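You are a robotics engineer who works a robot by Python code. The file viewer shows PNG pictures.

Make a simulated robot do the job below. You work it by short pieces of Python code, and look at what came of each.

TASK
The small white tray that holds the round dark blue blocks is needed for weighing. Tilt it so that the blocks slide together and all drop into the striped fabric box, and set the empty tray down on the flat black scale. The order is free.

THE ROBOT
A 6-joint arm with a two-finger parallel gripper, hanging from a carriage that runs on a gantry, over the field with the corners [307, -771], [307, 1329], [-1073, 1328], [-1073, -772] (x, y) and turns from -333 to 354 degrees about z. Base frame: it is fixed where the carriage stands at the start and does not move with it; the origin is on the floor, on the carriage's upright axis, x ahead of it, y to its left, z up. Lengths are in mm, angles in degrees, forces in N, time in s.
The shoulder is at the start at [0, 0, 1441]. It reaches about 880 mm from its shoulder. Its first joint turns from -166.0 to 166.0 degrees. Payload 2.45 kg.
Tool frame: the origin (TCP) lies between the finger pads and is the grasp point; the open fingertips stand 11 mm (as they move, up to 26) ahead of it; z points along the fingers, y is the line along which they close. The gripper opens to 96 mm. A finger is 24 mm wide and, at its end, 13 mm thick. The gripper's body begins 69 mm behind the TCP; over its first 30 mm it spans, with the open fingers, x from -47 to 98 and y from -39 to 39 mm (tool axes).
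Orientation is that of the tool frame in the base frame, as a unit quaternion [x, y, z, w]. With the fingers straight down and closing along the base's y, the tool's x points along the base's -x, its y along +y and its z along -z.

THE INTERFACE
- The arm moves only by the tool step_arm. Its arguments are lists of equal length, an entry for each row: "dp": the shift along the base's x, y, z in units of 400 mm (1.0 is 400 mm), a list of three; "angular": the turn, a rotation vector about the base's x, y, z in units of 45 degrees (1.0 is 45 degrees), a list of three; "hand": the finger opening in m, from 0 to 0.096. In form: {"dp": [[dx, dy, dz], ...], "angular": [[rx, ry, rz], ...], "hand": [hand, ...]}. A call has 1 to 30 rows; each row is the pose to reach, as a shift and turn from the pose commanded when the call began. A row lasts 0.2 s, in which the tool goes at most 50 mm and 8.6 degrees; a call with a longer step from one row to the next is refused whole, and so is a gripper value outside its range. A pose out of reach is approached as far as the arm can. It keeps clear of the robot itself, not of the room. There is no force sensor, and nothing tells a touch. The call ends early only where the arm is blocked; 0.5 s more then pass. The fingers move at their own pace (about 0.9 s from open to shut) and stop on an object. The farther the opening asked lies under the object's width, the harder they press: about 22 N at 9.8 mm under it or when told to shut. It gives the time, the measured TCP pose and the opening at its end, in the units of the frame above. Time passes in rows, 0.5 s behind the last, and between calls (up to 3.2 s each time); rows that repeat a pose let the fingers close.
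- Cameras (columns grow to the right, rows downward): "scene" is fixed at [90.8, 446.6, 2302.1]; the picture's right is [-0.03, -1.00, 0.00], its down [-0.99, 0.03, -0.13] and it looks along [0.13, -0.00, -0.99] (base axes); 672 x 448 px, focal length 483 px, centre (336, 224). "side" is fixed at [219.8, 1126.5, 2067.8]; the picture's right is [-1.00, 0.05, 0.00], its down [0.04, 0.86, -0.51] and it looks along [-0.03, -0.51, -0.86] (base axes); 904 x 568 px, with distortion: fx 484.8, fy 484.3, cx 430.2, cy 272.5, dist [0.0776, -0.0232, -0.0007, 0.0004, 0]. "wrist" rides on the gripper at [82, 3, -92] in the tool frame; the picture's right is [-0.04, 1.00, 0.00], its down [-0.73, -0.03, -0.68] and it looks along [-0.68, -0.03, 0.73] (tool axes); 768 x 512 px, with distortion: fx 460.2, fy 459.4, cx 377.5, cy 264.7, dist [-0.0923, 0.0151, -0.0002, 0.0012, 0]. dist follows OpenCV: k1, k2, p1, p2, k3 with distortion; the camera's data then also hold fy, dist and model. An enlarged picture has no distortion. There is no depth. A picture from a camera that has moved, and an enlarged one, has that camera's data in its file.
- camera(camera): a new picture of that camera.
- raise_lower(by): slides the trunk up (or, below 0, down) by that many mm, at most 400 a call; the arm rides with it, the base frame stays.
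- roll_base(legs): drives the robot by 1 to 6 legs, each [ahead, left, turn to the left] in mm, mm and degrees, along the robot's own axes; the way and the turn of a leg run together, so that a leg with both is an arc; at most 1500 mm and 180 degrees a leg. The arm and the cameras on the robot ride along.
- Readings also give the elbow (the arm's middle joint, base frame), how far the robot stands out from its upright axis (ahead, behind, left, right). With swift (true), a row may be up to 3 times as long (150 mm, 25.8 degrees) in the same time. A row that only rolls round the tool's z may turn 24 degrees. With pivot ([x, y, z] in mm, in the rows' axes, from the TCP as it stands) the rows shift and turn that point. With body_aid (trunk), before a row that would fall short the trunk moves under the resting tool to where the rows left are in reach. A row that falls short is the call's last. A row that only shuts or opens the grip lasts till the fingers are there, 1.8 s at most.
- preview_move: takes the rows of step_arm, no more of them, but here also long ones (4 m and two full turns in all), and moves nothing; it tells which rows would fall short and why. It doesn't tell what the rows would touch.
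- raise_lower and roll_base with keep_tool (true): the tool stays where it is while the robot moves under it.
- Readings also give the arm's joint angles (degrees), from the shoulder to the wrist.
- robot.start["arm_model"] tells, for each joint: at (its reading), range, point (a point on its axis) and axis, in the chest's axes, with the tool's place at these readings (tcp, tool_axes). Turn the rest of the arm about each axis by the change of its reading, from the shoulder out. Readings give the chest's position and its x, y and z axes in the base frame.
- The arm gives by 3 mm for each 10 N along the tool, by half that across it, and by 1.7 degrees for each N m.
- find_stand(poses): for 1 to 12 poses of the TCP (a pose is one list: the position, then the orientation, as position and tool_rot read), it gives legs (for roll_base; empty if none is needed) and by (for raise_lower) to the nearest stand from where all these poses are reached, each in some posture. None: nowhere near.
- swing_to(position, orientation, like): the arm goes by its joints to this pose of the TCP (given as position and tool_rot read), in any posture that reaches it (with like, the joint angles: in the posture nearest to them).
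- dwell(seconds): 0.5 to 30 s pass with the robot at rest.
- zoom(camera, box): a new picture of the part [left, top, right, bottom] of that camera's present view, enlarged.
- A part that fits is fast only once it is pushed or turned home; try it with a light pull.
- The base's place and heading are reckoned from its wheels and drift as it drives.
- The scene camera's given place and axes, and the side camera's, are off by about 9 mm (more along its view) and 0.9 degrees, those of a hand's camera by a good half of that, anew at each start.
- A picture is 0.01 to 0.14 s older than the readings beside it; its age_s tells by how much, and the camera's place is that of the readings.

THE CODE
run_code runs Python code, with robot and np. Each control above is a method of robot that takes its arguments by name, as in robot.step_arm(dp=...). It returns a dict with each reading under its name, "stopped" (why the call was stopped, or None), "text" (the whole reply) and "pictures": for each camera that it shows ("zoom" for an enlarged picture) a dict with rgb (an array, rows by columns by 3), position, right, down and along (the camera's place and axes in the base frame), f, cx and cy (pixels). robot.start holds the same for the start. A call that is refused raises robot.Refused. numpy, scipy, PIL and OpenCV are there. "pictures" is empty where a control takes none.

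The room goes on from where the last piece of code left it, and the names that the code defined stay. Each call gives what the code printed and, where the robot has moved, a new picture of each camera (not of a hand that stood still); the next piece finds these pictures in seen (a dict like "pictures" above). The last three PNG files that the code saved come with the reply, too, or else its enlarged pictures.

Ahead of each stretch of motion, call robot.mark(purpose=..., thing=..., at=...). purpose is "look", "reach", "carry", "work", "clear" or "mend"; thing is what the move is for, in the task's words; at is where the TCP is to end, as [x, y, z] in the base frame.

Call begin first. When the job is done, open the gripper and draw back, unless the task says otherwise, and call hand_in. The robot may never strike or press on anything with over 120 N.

Request:
begin()

```text
The code runs in /workdir/runs/start0.
time: 0.0
position: [115.9, 443.1, 999.5]
tool_rot: [0.0, 1.0, 0.001, 0.0]
width: 96.0
joint angles: [-75.4, 22.0, 0.0, 92.9, 0.0, -114.9, 75.4]
elbow: [38.1, 161.9, 1127.2]
trunk travel left (down, up): [-475.0, 127.0]
robot x, y, heading: [0.9, 0.8, 0.3]
stands out: [330.0, 94.0, 512.0, 94.0]
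chest position: [-0.1, 0.3, 1441.5]
chest axes: [[1.0, 0.0, 0.0], [0.0, 1.0, 0.0], [0.0, 0.0, 1.0]]
at 0 s; pictures: scene, wrist, side
```

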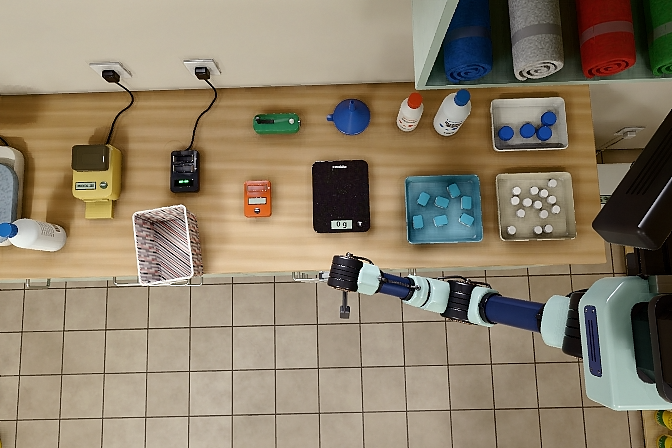

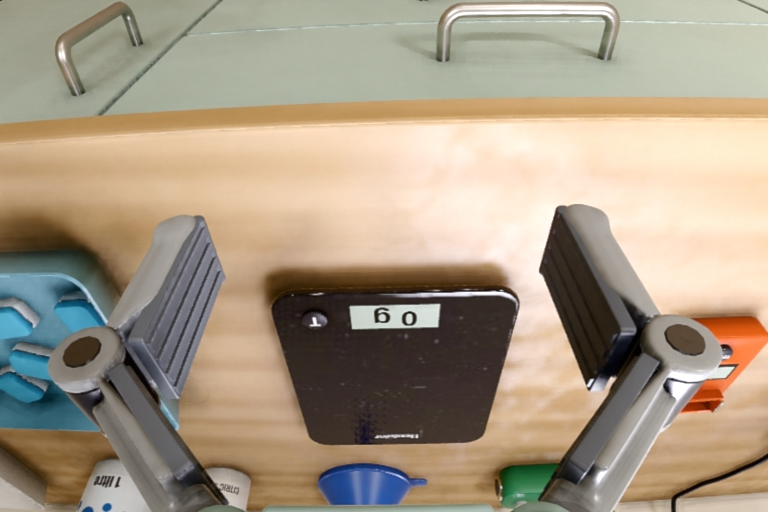

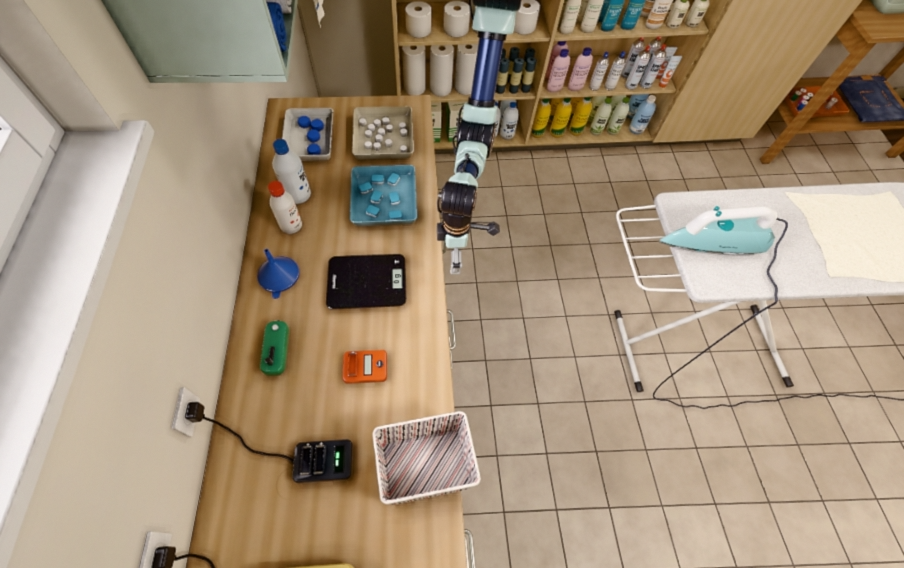

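```python
import pprint
s=robot.start
for k,v in s.items():
    if k!='pictures': print(k, v)
for c,p in s['pictures'].items():
    print(c,{k:(v if k!='rgb' else v.shape) for k,v in p.items()})
z1=robot.zoom(camera='scene',box=[470,80,590,160])
z2=robot.zoom(camera='side',box=[250,85,370,175])
print(z1['text'])
print({k:(v if k!='rgb' else v.shape) for k,v in z1['pictures']['zoom'].items()})
print({k:(v if k!='rgb' else v.shape) for k,v in z2['pictures']['zoom'].items()})
```

```text
stopped None
text time: 0.0
position: [115.9, 443.1, 999.5]
tool_rot: [0.0, 1.0, 0.001, 0.0]
width: 96.0
joint angles: [-75.4, 22.0, 0.0, 92.9, 0.0, -114.9, 75.4]
elbow: [38.1, 161.9, 1127.2]
trunk travel left (down, up): [-475.0, 127.0]
robot x, y, heading: [0.9, 0.8, 0.3]
stands out: [330.0, 94.0, 512.0, 94.0]
chest position: [-0.1, 0.3, 1441.5]
chest axes: [[1.0, 0.0, 0.0], [0.0, 1.0, 0.0], [0.0, 0.0, 1.0]]
time 0.0
position [115.9, 443.1, 999.5]
tool_rot [0.0, 1.0, 0.001, 0.0]
width 96.0
joint angles [-75.4, 22.0, 0.0, 92.9, 0.0, -114.9, 75.4]
elbow [38.1, 161.9, 1127.2]
trunk travel left (down, up) [-475.0, 127.0]
robot x, y, heading [0.9, 0.8, 0.3]
stands out [330.0, 94.0, 512.0, 94.0]
chest position [-0.1, 0.3, 1441.5]
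chest axes [[1.0, 0.0, 0.0], [0.0, 1.0, 0.0], [0.0, 0.0, 1.0]]
arm_model {'at': [-75.35, 22.03, 0.0, 92.87, 0.0, -114.9, 75.35], 'range': [[-164.0, 164.0], [-66.0, 124.0], [0.0, 0.0], [2.0, 147.0], [-164.0, 164.0], [-115.0, 55.0], [-172.0, 172.0]], 'point': [[0.0, 0.0, 100.9], [0.0, 0.0, 0.0], [10.1, 38.5, -98.4], [42.1, 161.2, -314.4], [68.3, 261.4, -306.6], [115.8, 442.8, -219.5], [115.8, 442.8, -289.5]], 'axis': [[0.0, 0.0, -1.0], [0.9675, -0.2529, 0.0], [0.0, 0.0, 0.0], [0.9675, -0.2529, 0.0], [0.2294, 0.8776, 0.421], [0.9675, -0.2529, 0.0], [0.0, 0.0001, -1.0]], 'slides': [False, False, False, False, False, False, False], 'tcp': [115.8, 442.8, -441.1], 'tool_axes': [[-1.0, 0.0, 0.0], [0.0, 1.0, 0.0001], [0.0, 0.0001, -1.0]]}
scene {'position': array([  90.8,  446.6, 2302.1]), 'right': array([-0.0296, -0.9996,  0.    ]), 'down': array([-0.9909,  0.0294, -0.1314]), 'along': array([ 0.1313, -0.0039, -0.9913]), 'f': 483.1, 'cx': 336.0, 'cy': 224.0, 'age_s': 0.047, 'rgb': (448, 672, 3)}
wrist {'position': array([  33.4,  445.4, 1091.7]), 'right': array([ 0.0393,  0.9992, -0.0013]), 'down': array([ 0.7341, -0.028 ,  0.6786]), 'along': array([ 0.678 , -0.0276, -0.7345]), 'f': 460.2, 'cx': 377.5, 'cy': 264.7, 'fy': 459.4, 'dist': array([-0.0923,  0.0151, -0.0002,  0.0012,  0.    ]), 'model': 'radial', 'age_s': 0.039, 'rgb': (512, 768, 3)}
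side {'position': array([ 219.8, 1126.5, 2067.8]), 'right': array([-0.9987,  0.051 ,  0.    ]), 'down': array([ 0.0439,  0.8599, -0.5086]), 'along': array([-0.0259, -0.508 , -0.861 ]), 'f': 484.8, 'cx': 430.2, 'cy': 272.5, 'fy': 484.3, 'dist': array([ 0.0776, -0.0232, -0.0007,  0.0004,  0.    ]), 'model': 'radial', 'age_s': 0.038, 'rgb': (568, 904, 3)}
5.60 times; it has an f, cx and cy of its own
{'position': array([  90.8,  446.6, 2302.1]), 'right': array([-0.0296, -0.9996,  0.    ]), 'down': array([-0.9909,  0.0294, -0.1314]), 'along': array([ 0.1313, -0.0039, -0.9913]), 'f': 2705.5, 'cx': -750.4, 'cy': 806.4, 'age_s': 0.047, 'rgb': (448, 672, 3)}
{'position': array([ 219.8, 1126.5, 2067.8]), 'right': array([-0.9987,  0.051 ,  0.    ]), 'down': array([ 0.0439,  0.8599, -0.5086]), 'along': array([-0.0259, -0.508 , -0.861 ]), 'f': 3105.6, 'cx': 1212.4, 'cy': 1187.3, 'age_s': 0.038, 'rgb': (571, 904, 3)}
at 0 s; pictures: 002_zoom.png, 003_zoom.png
```

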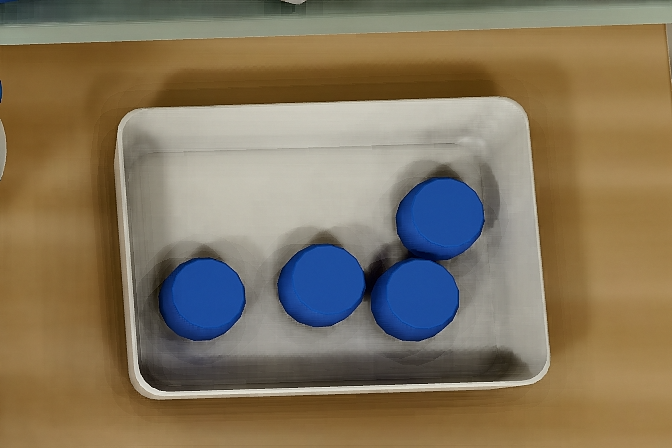

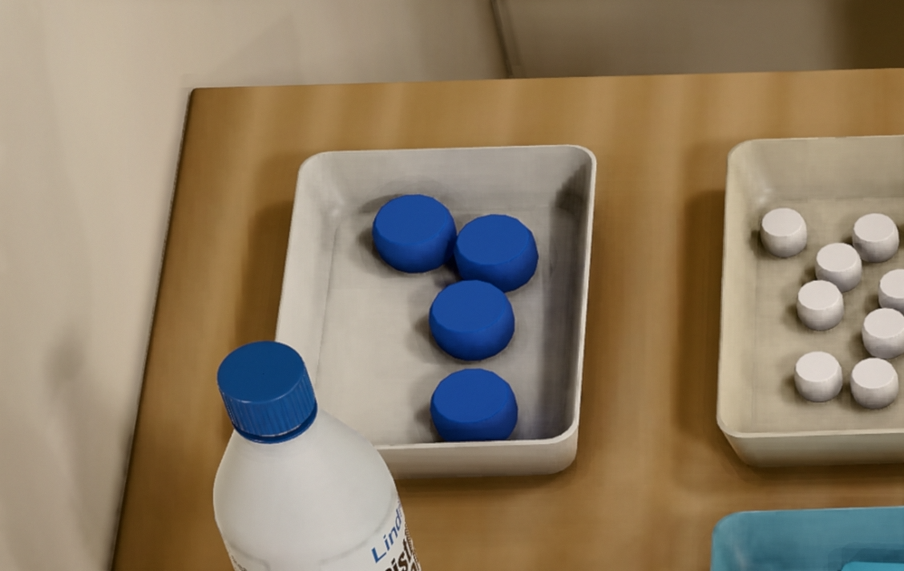

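```python
import cv2
from PIL import Image
Z={'tray_sc':z1['pictures']['zoom'],'tray_sd':z2['pictures']['zoom']}
def ray(p,uv):
    x=(uv[0]-p['cx'])/p['f']; y=(uv[1]-p['cy'])/p.get('fy',p['f'])
    if 'dist' in p:
        K=np.array([[p['f'],0,p['cx']],[0,p['fy'],p['cy']],[0,0,1]])
        x,y=cv2.undistortPoints(np.array([[uv]],float),K,np.array(p['dist'],float))[0,0]
    d=np.array(p['right'])*x+np.array(p['down'])*y+np.array(p['along'])
    return np.array(p['position'],float),d/np.linalg.norm(d)
def onz(p,uv,z):
    o,d=ray(p,uv); return o+d*(z-o[2])/d[2]
def tri(*obs):
    A=np.zeros((3,3));b=np.zeros(3);rs=[]
    for p,uv in obs:
        o,d=ray(p,uv);M=np.eye(3)-np.outer(d,d);A+=M;b+=M@o;rs.append((o,M))
    X=np.linalg.solve(A,b)
    return X,[round(float(np.linalg.norm(M@(X-o))),1) for o,M in rs]
def proj(p,X):
    v=np.array(X,float)-p['position']
    x=v@p['right']/(v@p['along']);y=v@p['down']/(v@p['along'])
    if 'dist' in p:
        k1,k2,p1,p2,k3=p['dist'];r2=x*x+y*y;f=1+k1*r2+k2*r2*r2+k3*r2**3
        x,y=x*f+2*p1*x*y+p2*(r2+2*x*x),y*f+p1*(r2+2*y*y)+2*p2*x*y
    return np.array([p['cx']+p['f']*x,p['cy']+p.get('fy',p['f'])*y])
np.set_printoptions(precision=1,suppress=True)
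Z['box_sc']=robot.zoom(camera='scene',box=[100,195,235,295])['pictures']['zoom']
Z['box_sd']=robot.zoom(camera='side',box=[350,400,510,515])['pictures']['zoom']
```

```text
at 0 s; pictures: 004_zoom.png, 005_zoom.png
```

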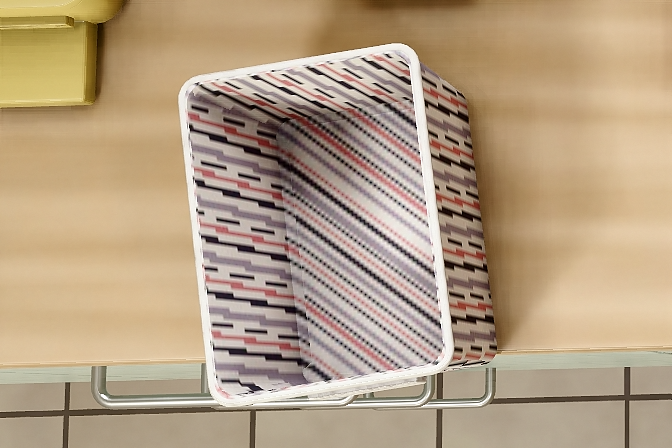

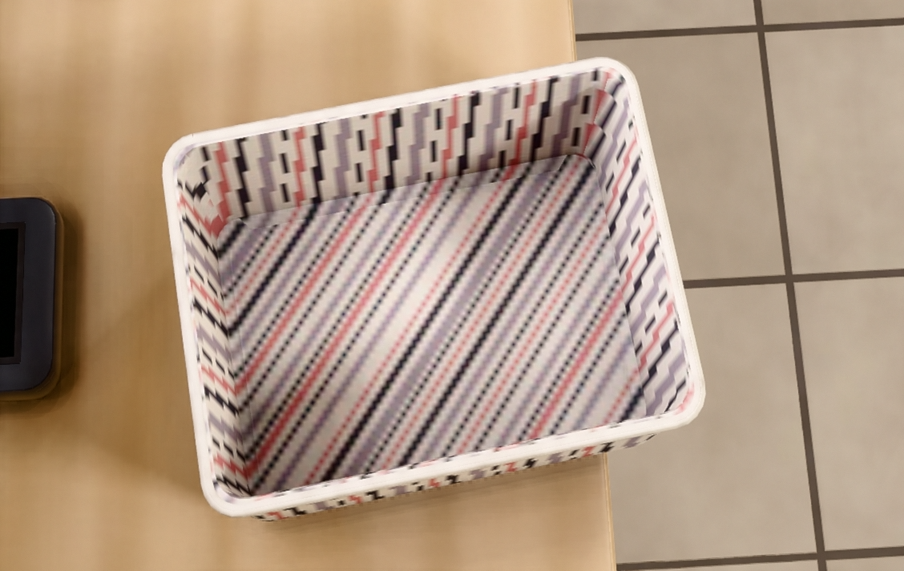

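```python
Z['sc_sc']=robot.zoom(camera='scene',box=[275,150,410,240])['pictures']['zoom']
Z['sc_sd']=robot.zoom(camera='side',box=[305,235,435,325])['pictures']['zoom']
```

```text
at 0 s; pictures: 006_zoom.png, 007_zoom.png
```

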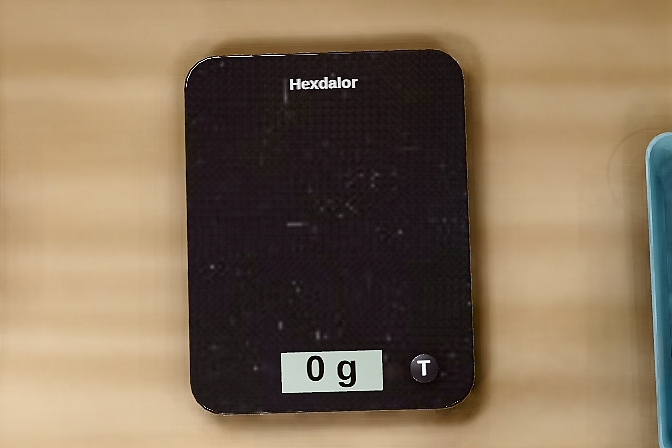

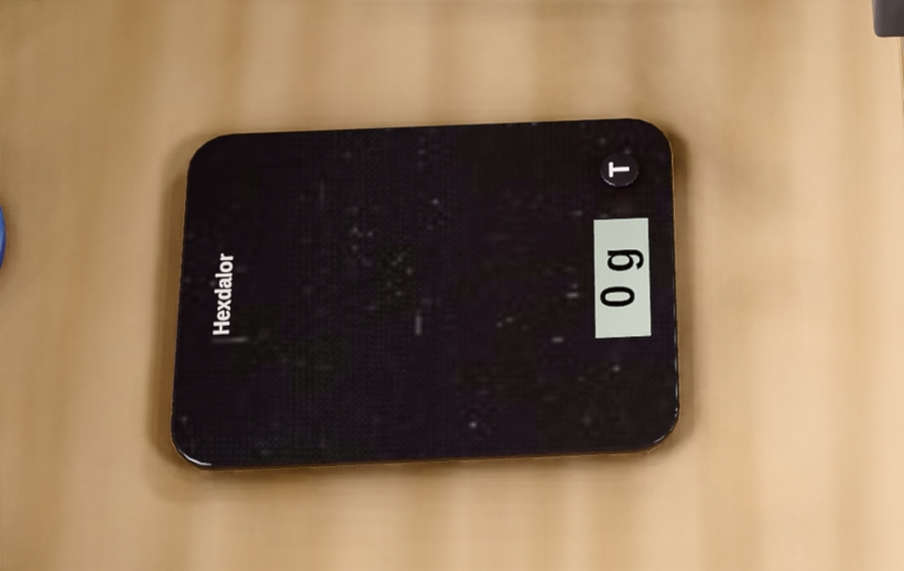

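```python
Z['cab_sc']=robot.zoom(camera='scene',box=[380,0,672,195])['pictures']['zoom']
Z['cab_sd']=robot.zoom(camera='side',box=[90,0,470,245])['pictures']['zoom']
```

```text
at 0 s; pictures: 008_zoom.png, 009_zoom.png
```

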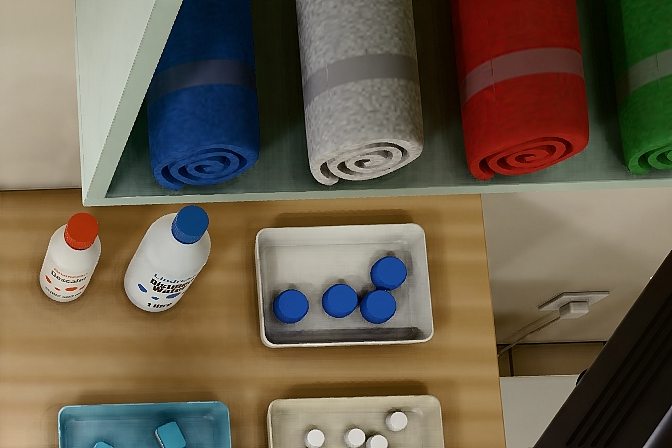

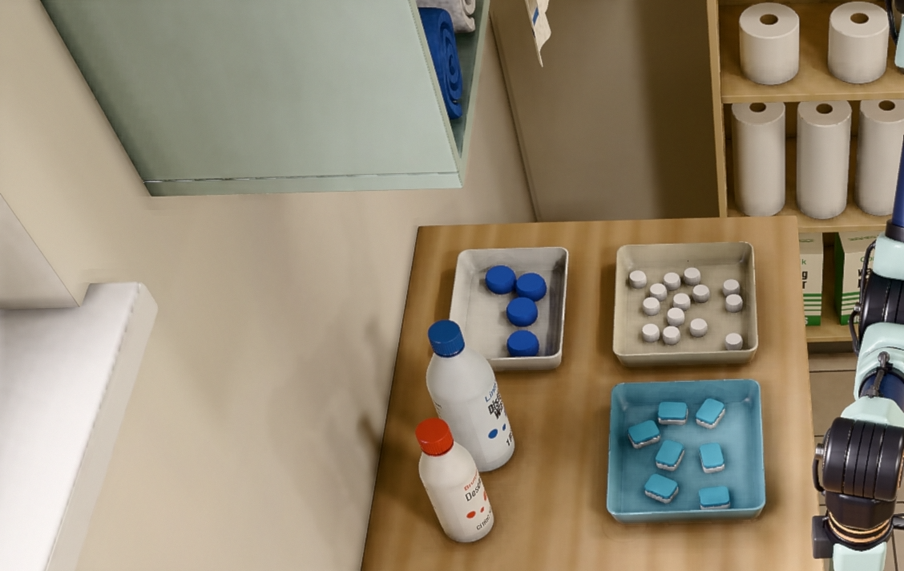

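```python
S=robot.start['pictures']
def T(n,*obs):
    X,r=tri(*obs);print(n,X,r);return X
print('scale')
T('T',(Z['sc_sc'],(424,368)),(Z['sc_sd'],(619,169)),(S['wrist'],(315,320)))
T('T',(Z['sc_sc'],(424,368)),(Z['sc_sd'],(619,169)))
T('T',(Z['sc_sc'],(424,368)),(S['wrist'],(315,320)))
T('T',(Z['sc_sd'],(619,169)),(S['wrist'],(315,320)))
for a,b,c in [((281,352.5),(596,338),(438.5,327)),((382,349.5),(594,220),(352,329.5)),((383,390),(648,218),(350,306)),((282,393),(651,335),(440.5,304))]:
    T('disp',(Z['sc_sc'],a),(Z['sc_sd'],b));T('  w',(Z['sc_sc'],a),(Z['sc_sd'],b),(S['wrist'],c))
T('logo',(Z['sc_sc'],(323,83)),(Z['sc_sd'],(224,294)))
print('tray rim corners')
T('x+ y+',(Z['tray_sc'],(122,113)),(Z['tray_sd'],(275,445)))
T('x+ y-',(Z['tray_sc'],(520,102)),(Z['tray_sd'],(305,157)))
T('x- y-',(Z['tray_sc'],(544,378)),(Z['tray_sd'],(591,149)))
T('x- y+',(Z['tray_sc'],(138,393)),(Z['tray_sd'],(573,437)))
print('blocks tops')
T('b1',(Z['tray_sc'],(208,292)),(Z['tray_sd'],(474,398)))
T('b2',(Z['tray_sc'],(327,278)),(Z['tray_sd'],(472,308)))
T('b3',(Z['tray_sc'],(422,292)),(Z['tray_sd'],(497,241)))
T('b4',(Z['tray_sc'],(447,211)),(Z['tray_sd'],(414,222)))
print('box rim')
T('x+ y+',(Z['box_sc'],(186,83)),(Z['box_sd'],(215,507)))
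T('x+ y-',(Z['box_sc'],(410,49)),(Z['box_sd'],(172,146)))
T('x- y-',(Z['box_sc'],(447,365)),(Z['box_sd'],(624,65)))
T('x- y+',(Z['box_sc'],(218,399)),(Z['box_sd'],(698,416)))
print('cab')
T('corner',(Z['cab_sc'],(83,205)),(Z['cab_sd'],(462,187)))
T('bottle blue cap',(Z['cab_sc'],(192,220)),(Z['cab_sd'],(445,332)))
T('bottle red cap',(Z['cab_sc'],(82,227)),(Z['cab_sd'],(433,432)))
T('table corner',(Z['cab_sc'],(481,193)),(Z['cab_sd'],(418,226)))
T('table corner near',(S['scene'],(606,263)),(Z['cab_sd'],(796,216)))
```

```text
scale
T [279.7 380.7 877.6] [11.8, 2.1, 10.4]
T [280.5 367.8 853.4] [0.3, 0.3]
T [279.4 380.  879.4] [11.1, 11.1]
T [277.9 389.9 884.1] [2.5, 2.5]
disp [292.8 454.5 849.2] [0.7, 0.7]
  w [289.8 467.8 879.7] [13.6, 3.3, 10.9]
disp [292.8 392.8 850.1] [0.5, 0.5]
  w [291.2 406.3 877.6] [12.6, 2.8, 10.4]
disp [267.9 393.1 850.2] [0.6, 0.6]
  w [266.8 406.4 876.8] [12.6, 2.5, 10.7]
disp [267.9 454.6 849.8] [0.6, 0.6]
  w [265.4 467.8 879.9] [13.5, 3.1, 11.0]
logo [460.9 423.6 850. ] [0.0, 0.0]
tray rim corners
x+ y+ [649.3 -50.8 874.2] [1.6, 1.6]
x+ y- [ 654.7 -274.7  867.2] [1.0, 1.0]
x- y- [ 496.2 -273.1  867.4] [0.3, 0.3]
x- y+ [493.  -48.8 873.1] [0.5, 0.5]
blocks tops
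b1 [552.7 -97.5 855.7] [0.9, 0.9]
b2 [ 558.1 -163.2  857.2] [1.0, 1.0]
b3 [ 548.5 -215.3  856.5] [1.3, 1.3]
b4 [ 595.4 -233.9  855.2] [0.9, 0.9]
box rim
x+ y+ [ 314.6 1012.6  949.3] [2.3, 2.3]
x+ y- [331.5 868.3 958.4] [1.3, 1.3]
x- y- [131.6 843.3 959.5] [2.6, 2.6]
x- y+ [113.8 987.9 950.8] [4.0, 4.0]
cab
corner [ 464.6  282.2 1413.6] [1.0, 1.0]
bottle blue cap [ 591.1   90.5 1061.2] [1.1, 1.1]
bottle red cap [ 602.5  212.2 1021.8] [0.8, 0.8]
table corner [ 733.2 -391.3  815.8] [13.0, 13.0]
table corner near [ 143.2 -380.1  824. ] [1.1, 1.1]
at 0 s; pictures: none, as the robot has not moved
```

```python
Z['g_sc']=robot.zoom(camera='scene',box=[285,240,415,330])['pictures']['zoom']
Z['g_sd']=robot.zoom(camera='side',box=[400,180,550,285])['pictures']['zoom']
Z['w0']=robot.zoom(camera='wrist',box=[230,260,560,480])['pictures']['zoom']
print(proj(Z['g_sc'],[115.9,443.1,999.5]),proj(Z['g_sd'],[115.9,443.1,999.5]))
for y in (48,-48): print(proj(Z['g_sd'],[115.9,443.1+y,988.5]),proj(S['wrist'],[115.9,443.1+y,988.5]))
print(proj(Z['g_sc'],[33.4,445.4,1091.7]),proj(Z['g_sd'],[33.4,445.4,1091.7]))
```

```text
[271.4 192. ] [352.9 400.7]
[359.7 498.1] [548.4 227.3]
[344.2 331.1] [217.5 237.2]
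[272.1 355.8] [545.1 286.4]
at 0 s; pictures: 010_zoom.png, 011_zoom.png, 012_zoom.png
```

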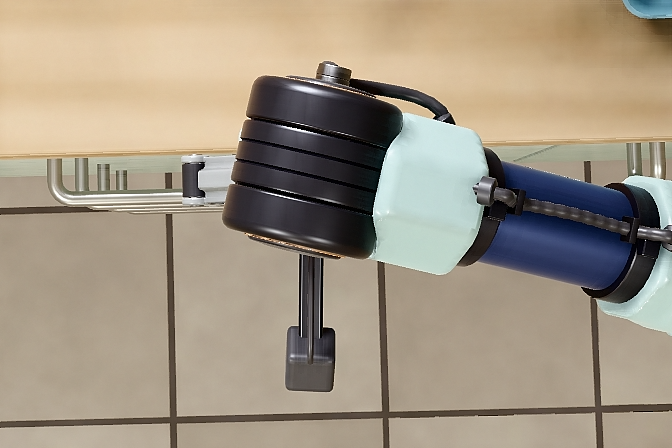

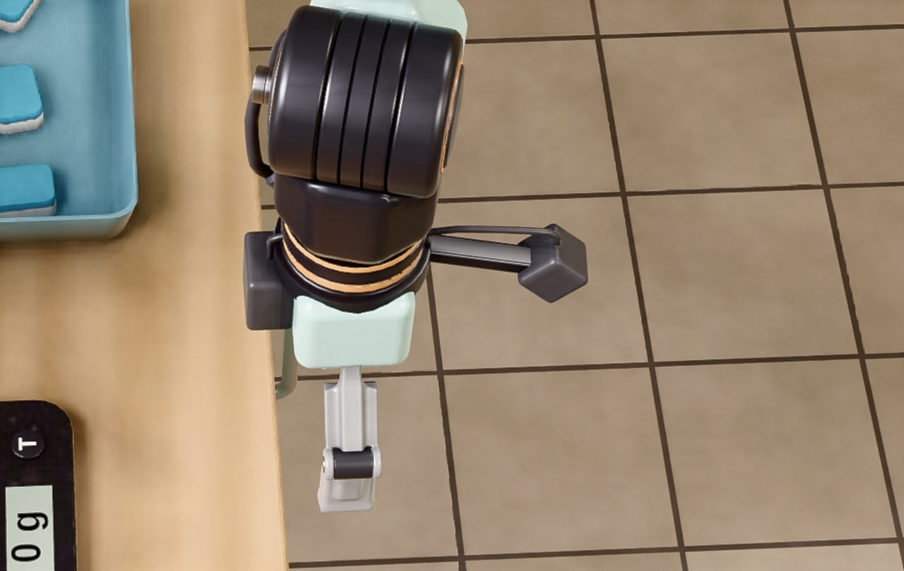

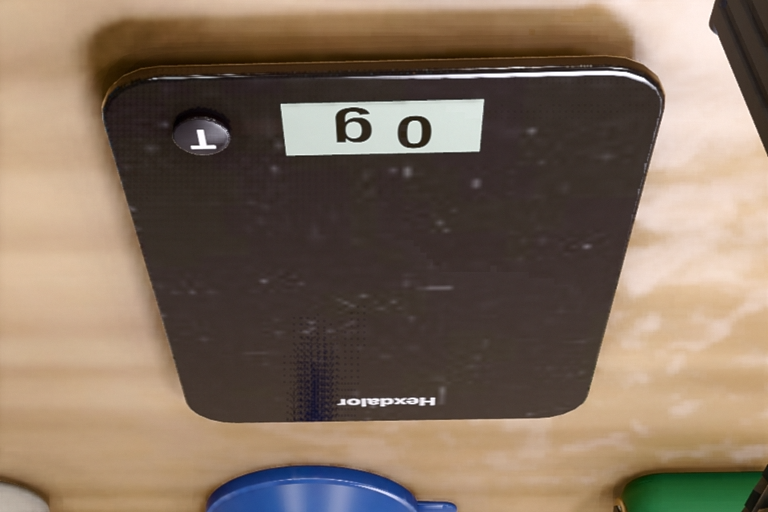

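```python
def projN(p,X):
    v=np.array(X,float)-p['position']
    w=v@p['along'];x=v@p['right']/w;y=v@p['down']/w
    if 'dist' in p:
        k1,k2,p1,p2,k3=p['dist'];r2=x*x+y*y;f=1+k1*r2+k2*r2*r2+k3*r2**3
        x,y=x*f+2*p1*x*y+p2*(r2+2*x*x),y*f+p1*(r2+2*y*y)+2*p2*x*y
    return np.stack([p['cx']+p['f']*x,p['cy']+p.get('fy',p['f'])*y],-1)
def rect(p,z,xr,yr,res):
    xs=np.arange(xr[1],xr[0],-res);ys=np.arange(yr[1],yr[0],-res)
    X,Y=np.meshgrid(xs,ys,indexing='ij')
    uv=projN(p,np.stack([X,Y,np.full_like(X,z,dtype=float)],-1)).astype(np.float32)
    return cv2.remap(p['rgb'],uv[...,0]-0.5,uv[...,1]-0.5,cv2.INTER_CUBIC),xs,ys
a,xs,ys=rect(S['scene'],0.,(-1500.,200.),(-1000.,1900.),3.)
b,_,_=rect(S['side'],0.,(-1500.,200.),(-1000.,1900.),3.)
Image.fromarray(np.vstack([a,b])).save('floor.png')
```

```text
at 0 s; pictures: floor.png
```

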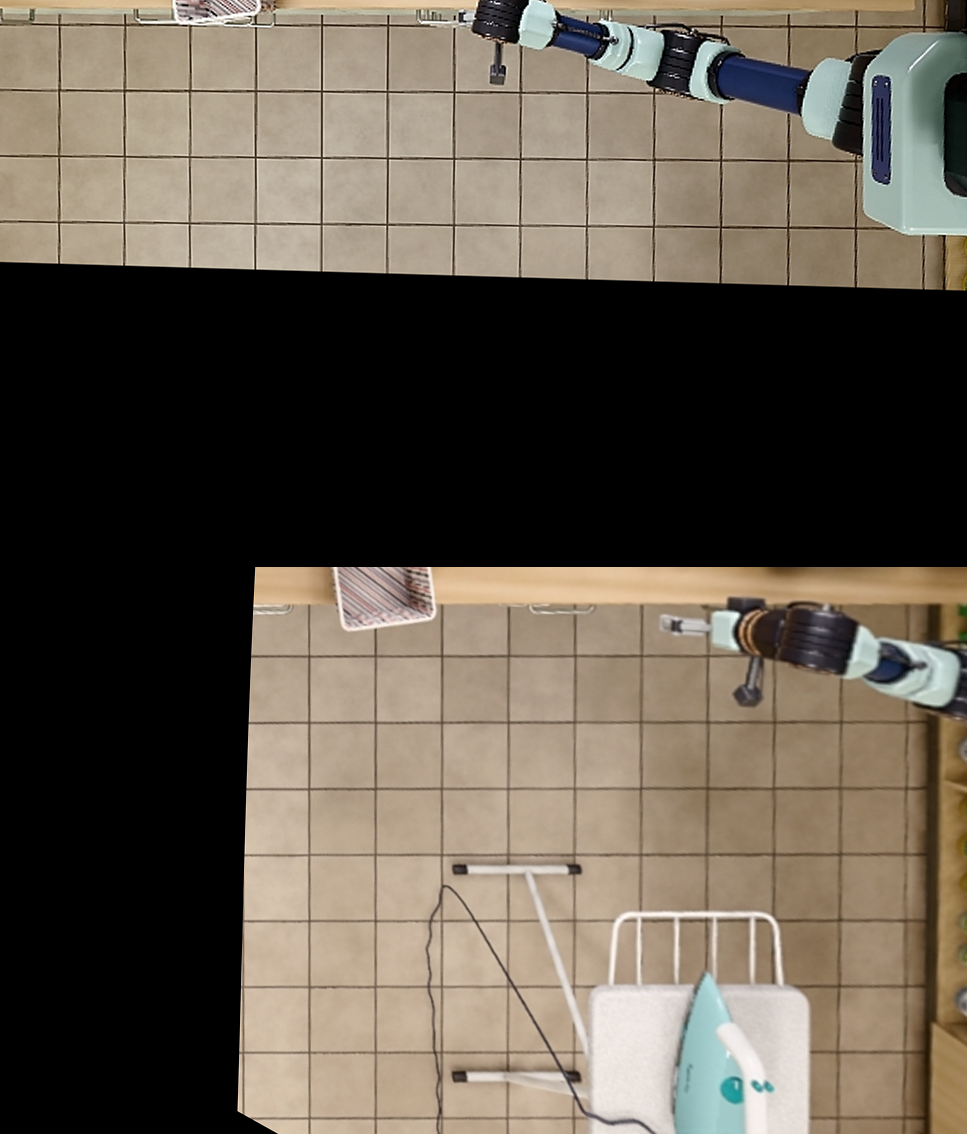

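```python
from scipy.optimize import least_squares
from scipy.spatial.transform import Rotation as R
from scipy.ndimage import gaussian_filter
def cross(p,X0):
    im,xs,ys=rect(p,0.,(X0[0]-50,X0[0]+50),(X0[1]-50,X0[1]+50),1.)
    if (im.sum(2)==0).any(): return None
    g=im.astype(float).mean(2)
    if g.std()>22: return None
    def pk(v):
        v=gaussian_filter(v,2);v=gaussian_filter(v,15)-v;i=np.argmax(v)
        if i<8 or i>len(v)-9: return None
        w=np.clip(v[i-7:i+8]-0.3*v[i],0,None);return (w*np.arange(i-7,i+8)).sum()/w.sum()
    i=pk(np.median(g,1));j=pk(np.median(g,0))
    if i is None or j is None: return None
    return np.array([xs[0]-i,ys[0]-j,0.])
grid={'scene':[],'side':[]}
for c,(x0,y0) in {'scene':(200-92*3,1900-322*3),'side':(200-89*3,1900-309*3)}.items():
    for i in range(-6,1):
        for j in range(-9,5):
            X=cross(S[c],(x0+i*199,y0+j*199))
            if X is not None: grid[c].append((i,j,projN(S[c],X),X))
    G=np.array([[g[0],g[1],*g[3][:2]] for g in grid[c]])
    A=np.c_[np.ones(len(G)),G[:,:2],G[:,0]*G[:,1],G[:,1]**2]
    co=np.linalg.lstsq(A,G[:,2:],rcond=None)[0];res=np.linalg.norm(A@co-G[:,2:],axis=1)
    grid[c]=[g for g,r in zip(grid[c],res) if r<5]
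    print(c,len(G),len(grid[c]),np.round(co,2).tolist(),np.sort(res)[-6:])
def adj(p,q):
    p=dict(p);Rm=R.from_rotvec(np.radians(q[3:])).as_matrix()
    p['position']=p['position']+q[:3]
    for k in('right','down','along'):p[k]=Rm@p[k]
    return p
camof=lambda n:'scene' if n.endswith('_sc') else 'side' if n.endswith('_sd') else 'wrist'
Z['S_sc']=S['scene'];Z['S_sd']=S['side'];Z['S_w']=S['wrist']
pts={
'T':[('sc_sc',(424,368)),('sc_sd',(619,169)),('w0',(202,138))],
'd1':[('sc_sc',(281,352.5)),('sc_sd',(596,338)),('w0',(480.5,151.5))],
'd2':[('sc_sc',(382,349.5)),('sc_sd',(594,220)),('w0',(286,156))],
'd3':[('sc_sc',(383,390)),('sc_sd',(648,218)),('w0',(280.5,103.5))],
'd4':[('sc_sc',(282,393)),('sc_sd',(651,335)),('w0',(484.5,99))],
'logo':[('sc_sc',(323,83.5)),('sc_sd',(224,294)),('w0',(387,402))],
'scr':[('sc_sc',(296,224)),('sc_sd',(418,325)),('w0',(439,288))],
'dot':[('sc_sc',(212,267)),('sc_sd',(473,425)),('w0',(586,246))],
't1':[('tray_sc',(122,113))],
't2':[('tray_sc',(520,102)),('tray_sd',(305,157))],
't3':[('tray_sc',(544,378)),('tray_sd',(591,149))],
't4':[('tray_sc',(138,393)),('tray_sd',(573,437))],
'b1':[('tray_sc',(208,292)),('tray_sd',(474,398))],
'b2':[('tray_sc',(327,278)),('tray_sd',(472,308))],
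'b3':[('tray_sc',(422,292)),('tray_sd',(497,241))],
'b4':[('tray_sc',(447,211)),('tray_sd',(414,222))],
'x1':[('box_sc',(186,83)),('box_sd',(215,507))],
'x2':[('box_sc',(410,49)),('box_sd',(172,146))],
'x3':[('box_sc',(447,365)),('box_sd',(624,65))],
'x4':[('box_sc',(218,399)),('box_sd',(698,416))],
'cab':[('cab_sc',(83,205)),('cab_sd',(462,187))],
'capb':[('cab_sc',(192,220)),('cab_sd',(445,332))],
'capr':[('cab_sc',(82,227)),('cab_sd',(433,432))],
'camh':[('g_sc',(310,359)),('g_sd',(553,262))],
'knuck':[('g_sc',(191,180)),('g_sd',(351,463))],
}
del pts['t1']
names=list(pts)
X0=np.array([tri(*[(Z[n],uv) for n,uv in pts[k]])[0] for k in names])
def resid(v):
    q={'scene':v[:6],'side':v[6:12],'wrist':v[12:18]};g=v[18:22];X=v[22:].reshape(-1,3);P=dict(zip(names,X))
    r=[]
    for c,sp,sa in(('scene',6,.52),('side',6,.52),('wrist',3.3,.3)):
        r+=list(q[c][:3]/sp)+list(q[c][3:]/sa)
    ca,sn=np.cos(np.radians(g[2])),np.sin(np.radians(g[2]))
    for c in grid:
        p=adj(S[c],q[c]);ij=np.array([[t[0],t[1]] for t in grid[c]])*g[3]
        W=np.c_[g[0]+ca*ij[:,0]-sn*ij[:,1],g[1]+sn*ij[:,0]+ca*ij[:,1],np.zeros(len(ij))]
        r+=list(((projN(p,W)-np.array([t[2] for t in grid[c]]))/0.4).ravel())
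    for k in names:
        for n,uv in pts[k]:
            p=adj(Z[n],q[camof(n)])
            r+=list((projN(p,P[k])-uv)/(1.5 if k[0] in 'dTls' else 4))
    for grp,s in((['d1','d2','d3','d4','logo','scr','dot'],.5),(['t2','t3','t4'],1.5),(['b1','b2','b3','b4'],1.5),(['x1','x2','x3','x4'],2)):
        z=np.array([P[k][2] for k in grp]);r+=list((z-z.mean())/s)
    r+=[(P['knuck'][0]-115.9)/1,(P['camh'][1]-443.1)/2.5]
    r+=list((projN(adj(Z['g_sd'],q['side']),[115.9,443.1+58,988.5])-[346,510])/[4,15])
    # the lens is about 15 mm ahead of the housing's middle
    r+=list((P['camh'][[0,2]]-[33.4-10,1091.7+11])/6)
    return np.array(r)
v0=np.r_[np.zeros(18),-70,950,0,200,X0.ravel()]
sol=least_squares(resid,v0,loss='soft_l1')
v=sol.x
np.set_printoptions(precision=2)
Q={'scene':v[:6],'side':v[6:12],'wrist':v[12:18]};print(Q,v[18:22],sol.cost)
P=dict(zip(names,v[22:].reshape(-1,3)))
for k in names:print(k,P[k],[projN(adj(Z[n],Q[camof(n)]),P[k])-uv for n,uv in pts[k]])
cov=np.linalg.inv(sol.jac.T@sol.jac);sd=np.sqrt(np.diag(cov));print(sd[:25])
```

```text
Traceback (most recent call last):
  File "code8", line 23, in <module>
    A=np.c_[np.ones(len(G)),G[:,:2],G[:,0]*G[:,1],G[:,1]**2]
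                            ~^^^^^^
IndexError: too many indices for array: array is 1-dimensional, but 2 were indexed
at 0 s; pictures: none, as the robot has not moved
```

```python
def cross(p,X0):
    im,xs,ys=rect(p,0.,(X0[0]-50,X0[0]+50),(X0[1]-50,X0[1]+50),1.)
    if (im.sum(2)==0).mean()>0.05: return None
    g=im.astype(float).mean(2)
    if g.std()>36: return None
    def pk(v):
        v=gaussian_filter(v,2);v=gaussian_filter(v,15)-v;i=np.argmax(v)
        if i<8 or i>len(v)-9: return None
        w=np.clip(v[i-7:i+8]-0.3*v[i],0,None);return (w*np.arange(i-7,i+8)).sum()/w.sum()
    i=pk(np.median(g,1));j=pk(np.median(g,0))
    if i is None or j is None: return None
    return np.array([xs[0]-i,ys[0]-j,0.])
grid={'scene':[],'side':[]}
for c,(x0,y0) in {'scene':(200-92*3,1900-322*3),'side':(200-89*3,1900-309*3)}.items():
    for i in range(-6,1):
        for j in range(-9,5):
            X=cross(S[c],(x0+i*199,y0+j*199))
            if X is not None: grid[c].append((i,j,projN(S[c],X),X))
    G=np.array([[g[0],g[1],*g[3][:2]] for g in grid[c]])
    A=np.c_[np.ones(len(G)),G[:,:2],G[:,0]*G[:,1],G[:,1]**2]
    ok=np.ones(len(G),bool)
    for th in (15,8,5,4):
        co=np.linalg.lstsq(A[ok],G[ok,2:],rcond=None)[0];res=np.linalg.norm(A@co-G[:,2:],axis=1);ok=res<th
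    grid[c]=[g for g,r in zip(grid[c],ok) if r]
    print(c,len(G),len(grid[c]),np.round(co,2).tolist(),np.sort(res)[-6:])
def adj(p,q):
    p=dict(p);Rm=R.from_rotvec(np.radians(q[3:])).as_matrix()
    p['position']=p['position']+q[:3]
    for k in('right','down','along'):p[k]=Rm@p[k]
    return p
camof=lambda n:'scene' if n.endswith('_sc') else 'side' if n.endswith('_sd') else 'wrist'
Z['S_sc']=S['scene'];Z['S_sd']=S['side'];Z['S_w']=S['wrist']
pts={
'T':[('sc_sc',(424,368)),('sc_sd',(619,169)),('w0',(202,138))],
'd1':[('sc_sc',(281,352.5)),('sc_sd',(596,338)),('w0',(480.5,151.5))],
'd2':[('sc_sc',(382,349.5)),('sc_sd',(594,220)),('w0',(286,156))],
'd3':[('sc_sc',(383,390)),('sc_sd',(648,218)),('w0',(280.5,103.5))],
'd4':[('sc_sc',(282,393)),('sc_sd',(651,335)),('w0',(484.5,99))],
'logo':[('sc_sc',(323,83.5)),('sc_sd',(224,294)),('w0',(387,402))],
'scr':[('sc_sc',(296,224)),('sc_sd',(418,325)),('w0',(439,288))],
'dot':[('sc_sc',(212,267)),('sc_sd',(473,425)),('w0',(586,246))],
't2':[('tray_sc',(520,102)),('tray_sd',(305,157))],
't3':[('tray_sc',(544,378)),('tray_sd',(591,149))],
't4':[('tray_sc',(138,393)),('tray_sd',(573,437))],
'b1':[('tray_sc',(208,292)),('tray_sd',(474,398))],
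'b2':[('tray_sc',(327,278)),('tray_sd',(472,308))],
'b3':[('tray_sc',(422,292)),('tray_sd',(497,241))],
'b4':[('tray_sc',(447,211)),('tray_sd',(414,222))],
'x1':[('box_sc',(186,83)),('box_sd',(215,507))],
'x2':[('box_sc',(410,49)),('box_sd',(172,146))],
'x3':[('box_sc',(447,365)),('box_sd',(624,65))],
'x4':[('box_sc',(218,399)),('box_sd',(698,416))],
'cab':[('cab_sc',(83,205)),('cab_sd',(462,187))],
'capb':[('cab_sc',(192,220)),('cab_sd',(445,332))],
'capr':[('cab_sc',(82,227)),('cab_sd',(433,432))],
'camh':[('g_sc',(310,359)),('g_sd',(553,262))],
'knuck':[('g_sc',(191,180)),('g_sd',(351,463))],
}
names=list(pts)
X0=np.array([tri(*[(Z[n],uv) for n,uv in pts[k]])[0] for k in names])
def resid(v):
    q={'scene':v[:6],'side':v[6:12],'wrist':v[12:18]};g=v[18:22];X=v[22:].reshape(-1,3);P=dict(zip(names,X))
    r=[]
    for c,sp,sa in(('scene',6,.52),('side',6,.52),('wrist',3.3,.3)):
        r+=list(q[c][:3]/sp)+list(q[c][3:]/sa)
    ca,sn=np.cos(np.radians(g[2])),np.sin(np.radians(g[2]))
    for c in grid:
        p=adj(S[c],q[c]);ij=np.array([[t[0],t[1]] for t in grid[c]])*g[3]
        W=np.c_[g[0]+ca*ij[:,0]-sn*ij[:,1],g[1]+sn*ij[:,0]+ca*ij[:,1],np.zeros(len(ij))]
        r+=list(((projN(p,W)-np.array([t[2] for t in grid[c]]))/0.4).ravel())
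    for k in names:
        for n,uv in pts[k]:
            p=adj(Z[n],q[camof(n)])
            r+=list((projN(p,P[k])-uv)/(1.5 if k[0] in 'dTls' else 4))
    for grp,s in((['d1','d2','d3','d4','logo','scr','dot'],.5),(['t2','t3','t4'],1.5),(['b1','b2','b3','b4'],1.5),(['x1','x2','x3','x4'],2)):
        z=np.array([P[k][2] for k in grp]);r+=list((z-z.mean())/s)
    r+=[(P['knuck'][0]-115.9)/1,(P['camh'][1]-443.1)/2.5]
    r+=list((projN(adj(Z['g_sd'],q['side']),[115.9,443.1+58,988.5])-[346,510])/[4,15])
    r+=list((P['camh'][[0,2]]-[33.4-10,1091.7+11])/6)
    return np.array(r)
v0=np.r_[np.zeros(18),-70,950,0,200,X0.ravel()]
sol=least_squares(resid,v0,loss='soft_l1')
v=sol.x
np.set_printoptions(precision=2)
Q={'scene':v[:6],'side':v[6:12],'wrist':v[12:18]};print(Q,v[18:22],sol.cost)
P=dict(zip(names,v[22:].reshape(-1,3)))
for k in names:print(k,P[k],[projN(adj(Z[n],Q[camof(n)]),P[k])-uv for n,uv in pts[k]])
cov=np.linalg.inv(sol.jac.T@sol.jac);sd=np.sqrt(np.diag(cov));print(sd[:25])
```

```text
scene 34 31 [[-73.54, 935.94], [198.81, -0.61], [0.91, 197.98], [-0.29, 0.02], [-0.0, -0.31]] [ 0.5  0.5  0.6 36.6 40.9 51.6]
side 59 53 [[-67.84, 973.83], [198.15, 0.15], [-0.24, 199.47], [0.01, 0.18], [-0.02, -0.01]] [ 8.5 18.7 19.  26.7 29.7 34. ]
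{'scene': array([-5.73, -3.07, -0.82,  1.04,  0.03,  0.14]), 'side': array([ 3.71,  0.67, -1.32,  0.04,  0.51, -0.11]), 'wrist': array([-3.23, -0.91, -0.1 ,  0.02, -0.07,  0.12])} [-82.4  976.05  -0.04 199.49] 9.836354170838185
T [269.83 392.48 887.89] [array([ 0.37, -0.23]), array([0.34, 0.42]), array([-0.04,  0.17])]
d1 [281.78 477.5  885.66] [array([-0.48,  0.04]), array([-0.27,  0.25]), array([-0.41, -0.33])]
d2 [281.84 417.09 885.61] [array([ 0.14, -0.04]), array([-0.29, -0.1 ]), array([ 0.13, -0.36])]
d3 [257.61 417.24 885.56] [array([ 0.16, -0.06]), array([-0.07,  0.03]), array([ 0.06, -0.12])]
d4 [257.64 477.38 885.68] [array([-0.23, -0.17]), array([-0.04,  0.66]), array([-0.49, -0.23])]
logo [444.85 447.34 885.5 ] [array([ 0.47, -0.1 ]), array([0.12, 0.02]), array([0.32, 0.11])]
scr [359.29 466.73 885.36] [array([-0.85, -0.12]), array([ 0.34, -0.5 ]), array([-0.09,  0.39])]
dot [334.9  516.97 885.29] [array([ 0.22, -0.43]), array([ 0.46, -0.69]), array([0.63, 0.39])]
t2 [ 630.1  -225.47  903.73] [array([-0.69, -1.67]), array([ 1.64, -0.73])]
t3 [ 477.35 -224.8   903.81] [array([-0.27, -0.57]), array([ 0.57, -0.33])]
t4 [476.11 -12.13 904.05] [array([ 1.14, -0.67]), array([0.59, 1.61])]
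b1 [532.73 -56.69 890.64] [array([-0.48,  2.17]), array([-1.95, -0.9 ])]
b2 [ 538.21 -120.9   890.77] [array([0.26, 2.35]), array([-2.2 ,  0.08])]
b3 [ 528.56 -170.64  890.75] [array([0.13, 2.79]), array([-2.65, -0.11])]
b4 [ 573.5  -187.55  890.67] [array([-0.28,  1.97]), array([-1.85, -0.67])]
x1 [ 302.56 1018.89  994.26] [array([-0.58,  0.99]), array([-0.65, -0.35])]
x2 [319.93 879.14 994.68] [array([1.49, 0.25]), array([-0.11,  0.95])]
x3 [125.65 854.61 994.5 ] [array([0.55, 0.47]), array([-0.31,  0.4 ])]
x4 [108.46 995.25 993.97] [array([-2.31,  1.59]), array([-1.14, -1.2 ])]
cab [ 455.47  297.83 1420.78] [array([ 0.  , -0.26]), array([0.25, 0.06])]
capb [ 574.    118.9  1082.83] [array([-0.02,  0.9 ]), array([-0.88, -0.19])]
capr [ 584.73  238.39 1045.88] [array([-0.02,  0.88]), array([-0.81, -0.18])]
camh [  25.15  444.23 1105.74] [array([2.33, 1.08]), array([-0.67,  0.89])]
knuck [ 116.08  504.69 1039.89] [array([ 0.24, -0.04]), array([1.4 , 0.12])]
[2.37 2.78 4.2  0.07 0.08 0.26 3.33 3.23 3.62 0.05 0.07 0.26 1.93 2.36
 2.53 0.26 0.23 0.26 2.9  2.97 0.26 0.38 1.54 2.44 2.9 ]
at 0 s; pictures: none, as the robot has not moved
```

```python
C={n:adj(p,Q[camof(n)]) for n,p in Z.items()}
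T('table corner near',(C['S_sc'],(606,263)),(C['cab_sd'],(796,216)))
# table front edge: two views of the same line
for z in (860,865,870,875):
    print(z,'front',onz(C['g_sc'],(100,153.5),z),onz(C['g_sd'],(270,330),z),onz(C['S_w'],(380,101),z),onz(C['box_sc'],(600,349),z),onz(C['box_sd'],(573,10),z))
    print(z,'end',onz(C['cab_sc'],(490,280),z),onz(C['cab_sd'],(600,221),z))
for z in (904,):
    print('tray rim sc',[onz(C['tray_sc'],uv,z) for uv in [(116,150),(129,370),(160,399.5),(520,386),(550,350),(530,125),(495,96),(150,108)]])
    print('tray rim sd',[onz(C['tray_sd'],uv,z) for uv in [(330,151),(575,144),(597,165),(579,420),(550,445),(400,451),(277,335),(298,175)]])
for z in (866,870,874):
    print('tray floor sc',z,[onz(C['tray_sc'],uv,z) for uv in [(160,152),(470,144),(483,160)]],'sd',onz(C['tray_sd'],(480,476),z),onz(C['tray_sd'],(328,280),z))
print('scale',[onz(C['sc_sc'],uv,885.5) for uv in [(184,90),(190,385),(225,415),(440,409),(475,375),(465,80),(430,49),(220,55)]])
print('box floor',[onz(C['box_sc'],uv,872) for uv in [(283,121),(468,98),(497,355)]],[onz(C['box_sd'],uv,872) for uv in [(228,222),(582,155)]])
T('box floor corner',(C['box_sc'],(283,121)),(C['box_sd'],(250,495)))
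# top view
im,xs,ys=rect(C['S_sc'],904.,(50.,800.),(-400.,1150.),1.5)
Image.fromarray(im).save('top.png')
a,_,_=rect(C['tray_sc'],904.,(440.,670.),(-260.,20.),.5);b,_,_=rect(C['tray_sd'],904.,(440.,670.),(-260.,20.),.5)
Image.fromarray(np.hstack([a,b])).save('tray.png')
```

```text
table corner near [ 136.26 -324.8   866.87] [0.8, 0.8]
860 front [137.67 567.6  860.  ] [135.86 307.45 860.  ] [128.32 441.89 860.  ] [137.83 795.1  860.  ] [135.91 792.16 860.  ]
860 end [ 567.46 -330.97  860.  ] [ 438.55 -334.71  860.  ]
865 front [137.49 567.17 865.  ] [136.22 310.84 865.  ] [126.2  441.95 865.  ] [137.64 793.88 865.  ] [136.27 793.55 865.  ]
865 end [ 565.78 -328.29  865.  ] [ 437.66 -328.65  865.  ]
870 front [137.3  566.74 870.  ] [136.59 314.24 870.  ] [124.08 442.   870.  ] [137.46 792.66 870.  ] [136.63 794.94 870.  ]
870 end [ 564.11 -325.6   870.  ] [ 436.77 -322.59  870.  ]
875 front [137.12 566.31 875.  ] [136.95 317.64 875.  ] [121.96 442.06 875.  ] [137.28 791.44 875.  ] [137.   796.33 875.  ]
875 end [ 562.44 -322.91  875.  ] [ 435.87 -316.53  875.  ]
tray rim sc [array([609.71,  -9.27, 904.  ]), array([488.43,  -7.77, 904.  ]), array([471.87, -22.93, 904.  ]), array([ 473.06, -212.02,  904.  ]), array([ 492.08, -229.44,  904.  ]), array([ 616.08, -229.94,  904.  ]), array([ 632.87, -212.81,  904.  ]), array([632.51, -28.99, 904.  ])]
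tray rim sd [array([ 617.9 , -228.86,  904.  ]), array([ 486.48, -228.73,  904.  ]), array([ 473.84, -211.8 ,  904.  ]), array([474.09, -25.01, 904.  ]), array([487.81,  -8.44, 904.  ]), array([562.91,  -7.68, 904.  ]), array([632.67, -91.82, 904.  ]), array([ 633.29, -210.89,  904.  ])]
tray floor sc 866 [array([622.02, -45.52, 866.  ]), array([ 620.81, -214.69,  866.  ]), array([ 611.45, -220.97,  866.  ])] sd [531.37 -25.39 866.  ] [ 622.7  -171.89  866.  ]
tray floor sc 870 [array([620.52, -44.16, 870.  ]), array([ 619.31, -212.86,  870.  ]), array([ 609.98, -219.12,  870.  ])] sd [530.34 -21.55 870.  ] [ 621.37 -167.57  870.  ]
tray floor sc 874 [array([619.03, -42.8 , 874.  ]), array([ 617.82, -211.02,  874.  ]), array([ 608.52, -217.27,  874.  ])] sd [529.32 -17.71 874.  ] [ 620.04 -163.24  874.  ]
scale [array([443.41, 531.58, 885.5 ]), array([263.9 , 531.74, 885.5 ]), array([245.37, 511.36, 885.5 ]), array([245.22, 383.96, 885.5 ]), array([264.89, 362.53, 885.5 ]), array([444.2, 362. , 885.5]), array([464.04, 382.41, 885.5 ]), array([464.39, 509.35, 885.5 ])]
box floor [array([ 295.69, 1006.11,  872.  ]), array([307.57, 881.49, 872.  ]), array([135.34, 860.45, 872.  ])] [array([304.8 , 886.13, 872.  ]), array([137.87, 864.23, 872.  ])]
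box floor corner [ 295.09 1003.39  878.78] [0.4, 0.4]
at 0 s; pictures: top.png, tray.png
```

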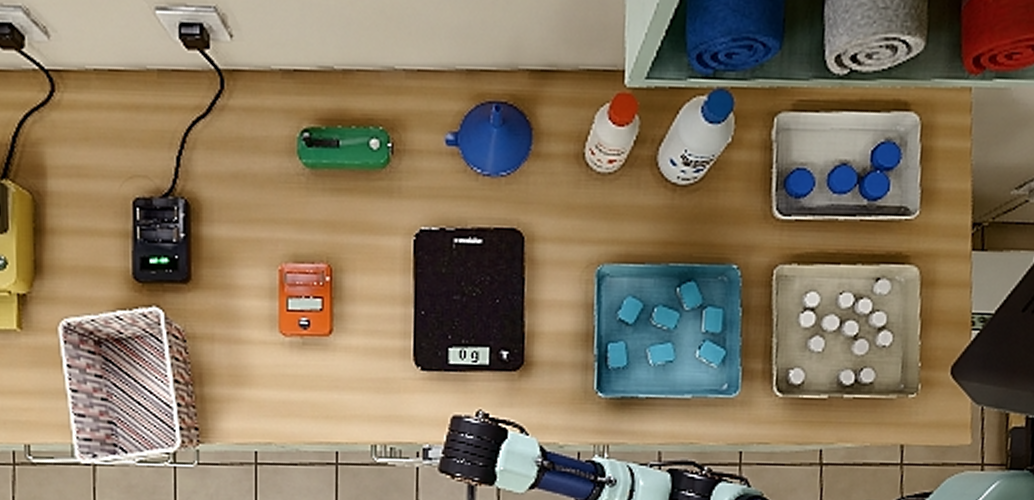

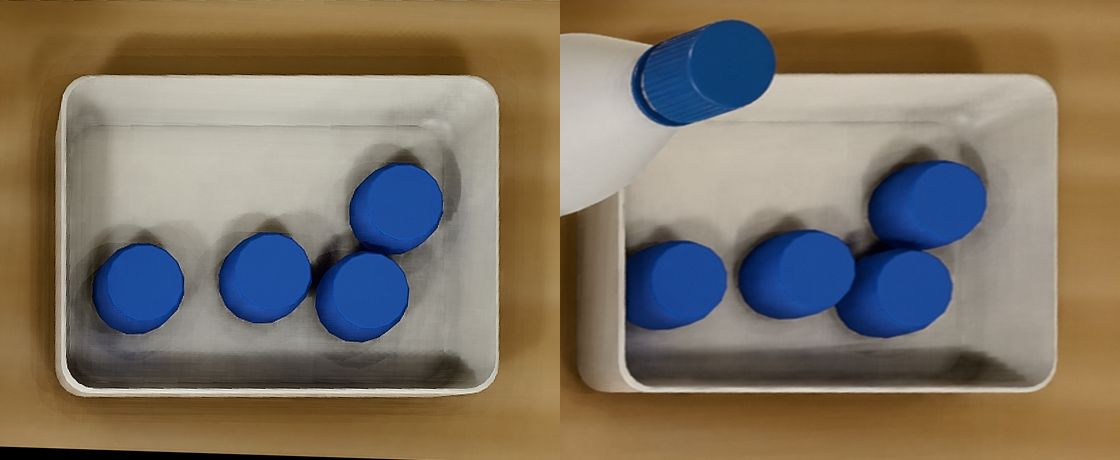

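```python
AM=robot.start['arm_model']
JI=[0,1,3,4,5,6]
at=np.array(AM['at'])[JI];rng=np.array(AM['range'])[JI];jp=np.array(AM['point'])[JI];ja=np.array(AM['axis'])[JI];ja/=np.linalg.norm(ja,axis=1)[:,None]
tcp0=np.array(AM['tcp']);R0=np.array(AM['tool_axes']).T
def fk(q,chest=(0,0,1441.),head=0.):
    Rm=R.from_euler('z',head,degrees=True).as_matrix();t=np.array(chest,float);js=[]
    for i in range(6):
        js.append(Rm@jp[i]+t)
        Ri=R.from_rotvec(ja[i]*np.radians(q[i]-at[i])).as_matrix()
        t=t+Rm@(jp[i]-Ri@jp[i]);Rm=Rm@Ri
    return Rm@tcp0+t,Rm@R0,js
def ik(p,Rt,q0,chest=(0,0,1441.),head=0.):
    def f(q):
        a,b,_=fk(q,chest,head);return np.r_[a-p,R.from_matrix(b@Rt.T).as_rotvec()*300,(q-q0)*1e-3]
    s=least_squares(f,q0,method='lm');return s.x,np.linalg.norm(s.fun[:6])
def margin(q): return np.min(np.r_[q-rng[:,0],rng[:,1]-q])
rot=lambda ax,d:R.from_rotvec(np.array(ax,float)/np.linalg.norm(ax)*np.radians(d)).as_matrix()
Rdown=np.diag([-1.,1,-1])
# pad geometry from the wrist picture
for uv in [(557,208),(540,272),(636,330),(589,390)]:
    o,d=ray(C['S_w'],uv);X=o+d*(443.1+48-o[1])/d[1];print('R',Rdown.T@(X-[115.9,443.1,999.5]))
for uv in [(203,217),(225,276),(125,340),(177,400)]:
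    o,d=ray(C['S_w'],uv);X=o+d*(443.1-48-o[1])/d[1];print('L',Rdown.T@(X-[115.9,443.1,999.5]))
T('blue tray rim',(C['cab_sc'],(225,405)),(C['cab_sd'],(613,386)))
T('beige tray rim',(C['cab_sc'],(438,399)),(C['cab_sd'],(619,247)))
DR=12
Rg=rot([0,1,0],-DR)@rot([0,0,1],-90)@Rdown
print(Rg)
q,e=ik(np.array([479,-122,901.]),Rg,at+[89,0,0,0,0,0]);print(q,e,fk(q)[2])
for p in ([470,-122,960],[440,60,990],[400,100,990],[330,280,1000],[300,250,1000]):
    q,e=ik(np.array(p,float),Rg,q);print(p,q,e)
Z['t2_sc']=robot.zoom(camera='scene',box=[480,110,592,185])['pictures']['zoom']
Z['t2_sd']=robot.zoom(camera='side',box=[295,100,365,170])['pictures']['zoom']
```

```text
R [10.46 48.   10.36]
R [-13.67  48.    10.  ]
R [ 17.03  48.   -38.13]
R [-10.36  48.   -34.13]
L [ 14.66 -48.     5.32]
L [ -7.79 -48.     5.76]
L [ 21.07 -48.   -40.99]
L [ -4.91 -48.   -38.02]
blue tray rim [401.15  42.87 900.34] [1.8, 1.8]
beige tray rim [ 400.42 -229.18  899.22] [1.5, 1.5]
[[-0.    0.98  0.21]
 [ 1.    0.    0.  ]
 [-0.    0.21 -0.98]]
[ 15.73  17.92  79.35   3.24 -85.72  74.35] 1.0028302983398598e-05 [array([   0. ,    0. , 1541.9]), array([   0.,    0., 1441.]), array([ 138.28,  -38.91, 1115.47]), array([ 235.56,  -66.32, 1091.54]), array([ 432.95, -122.  , 1117.76]), array([ 447.5 , -122.  , 1049.29])]
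[470, -122, 960] [ 16.05  17.52  91.06   3.32 -97.03  74.69] 5.183712044073442e-06
[440, 60, 990] [  -8.67   12.21  104.49   -1.86 -104.83   98.  ] 1.0670699103969122e-05
[400, 100, 990] [ -15.78    7.56  110.7    -3.39 -106.68  104.48] 3.6643289301895638e-06
[330, 280, 1000] [ -44.6    12.82  105.63   -8.92 -109.63  130.96] 1.0974630697832271e-05
[300, 250, 1000] [ -44.56    6.47  114.13   -9.04 -111.74  130.55] 3.194837659837725e-06
at 0 s; pictures: 013_zoom.png, 014_zoom.png
```

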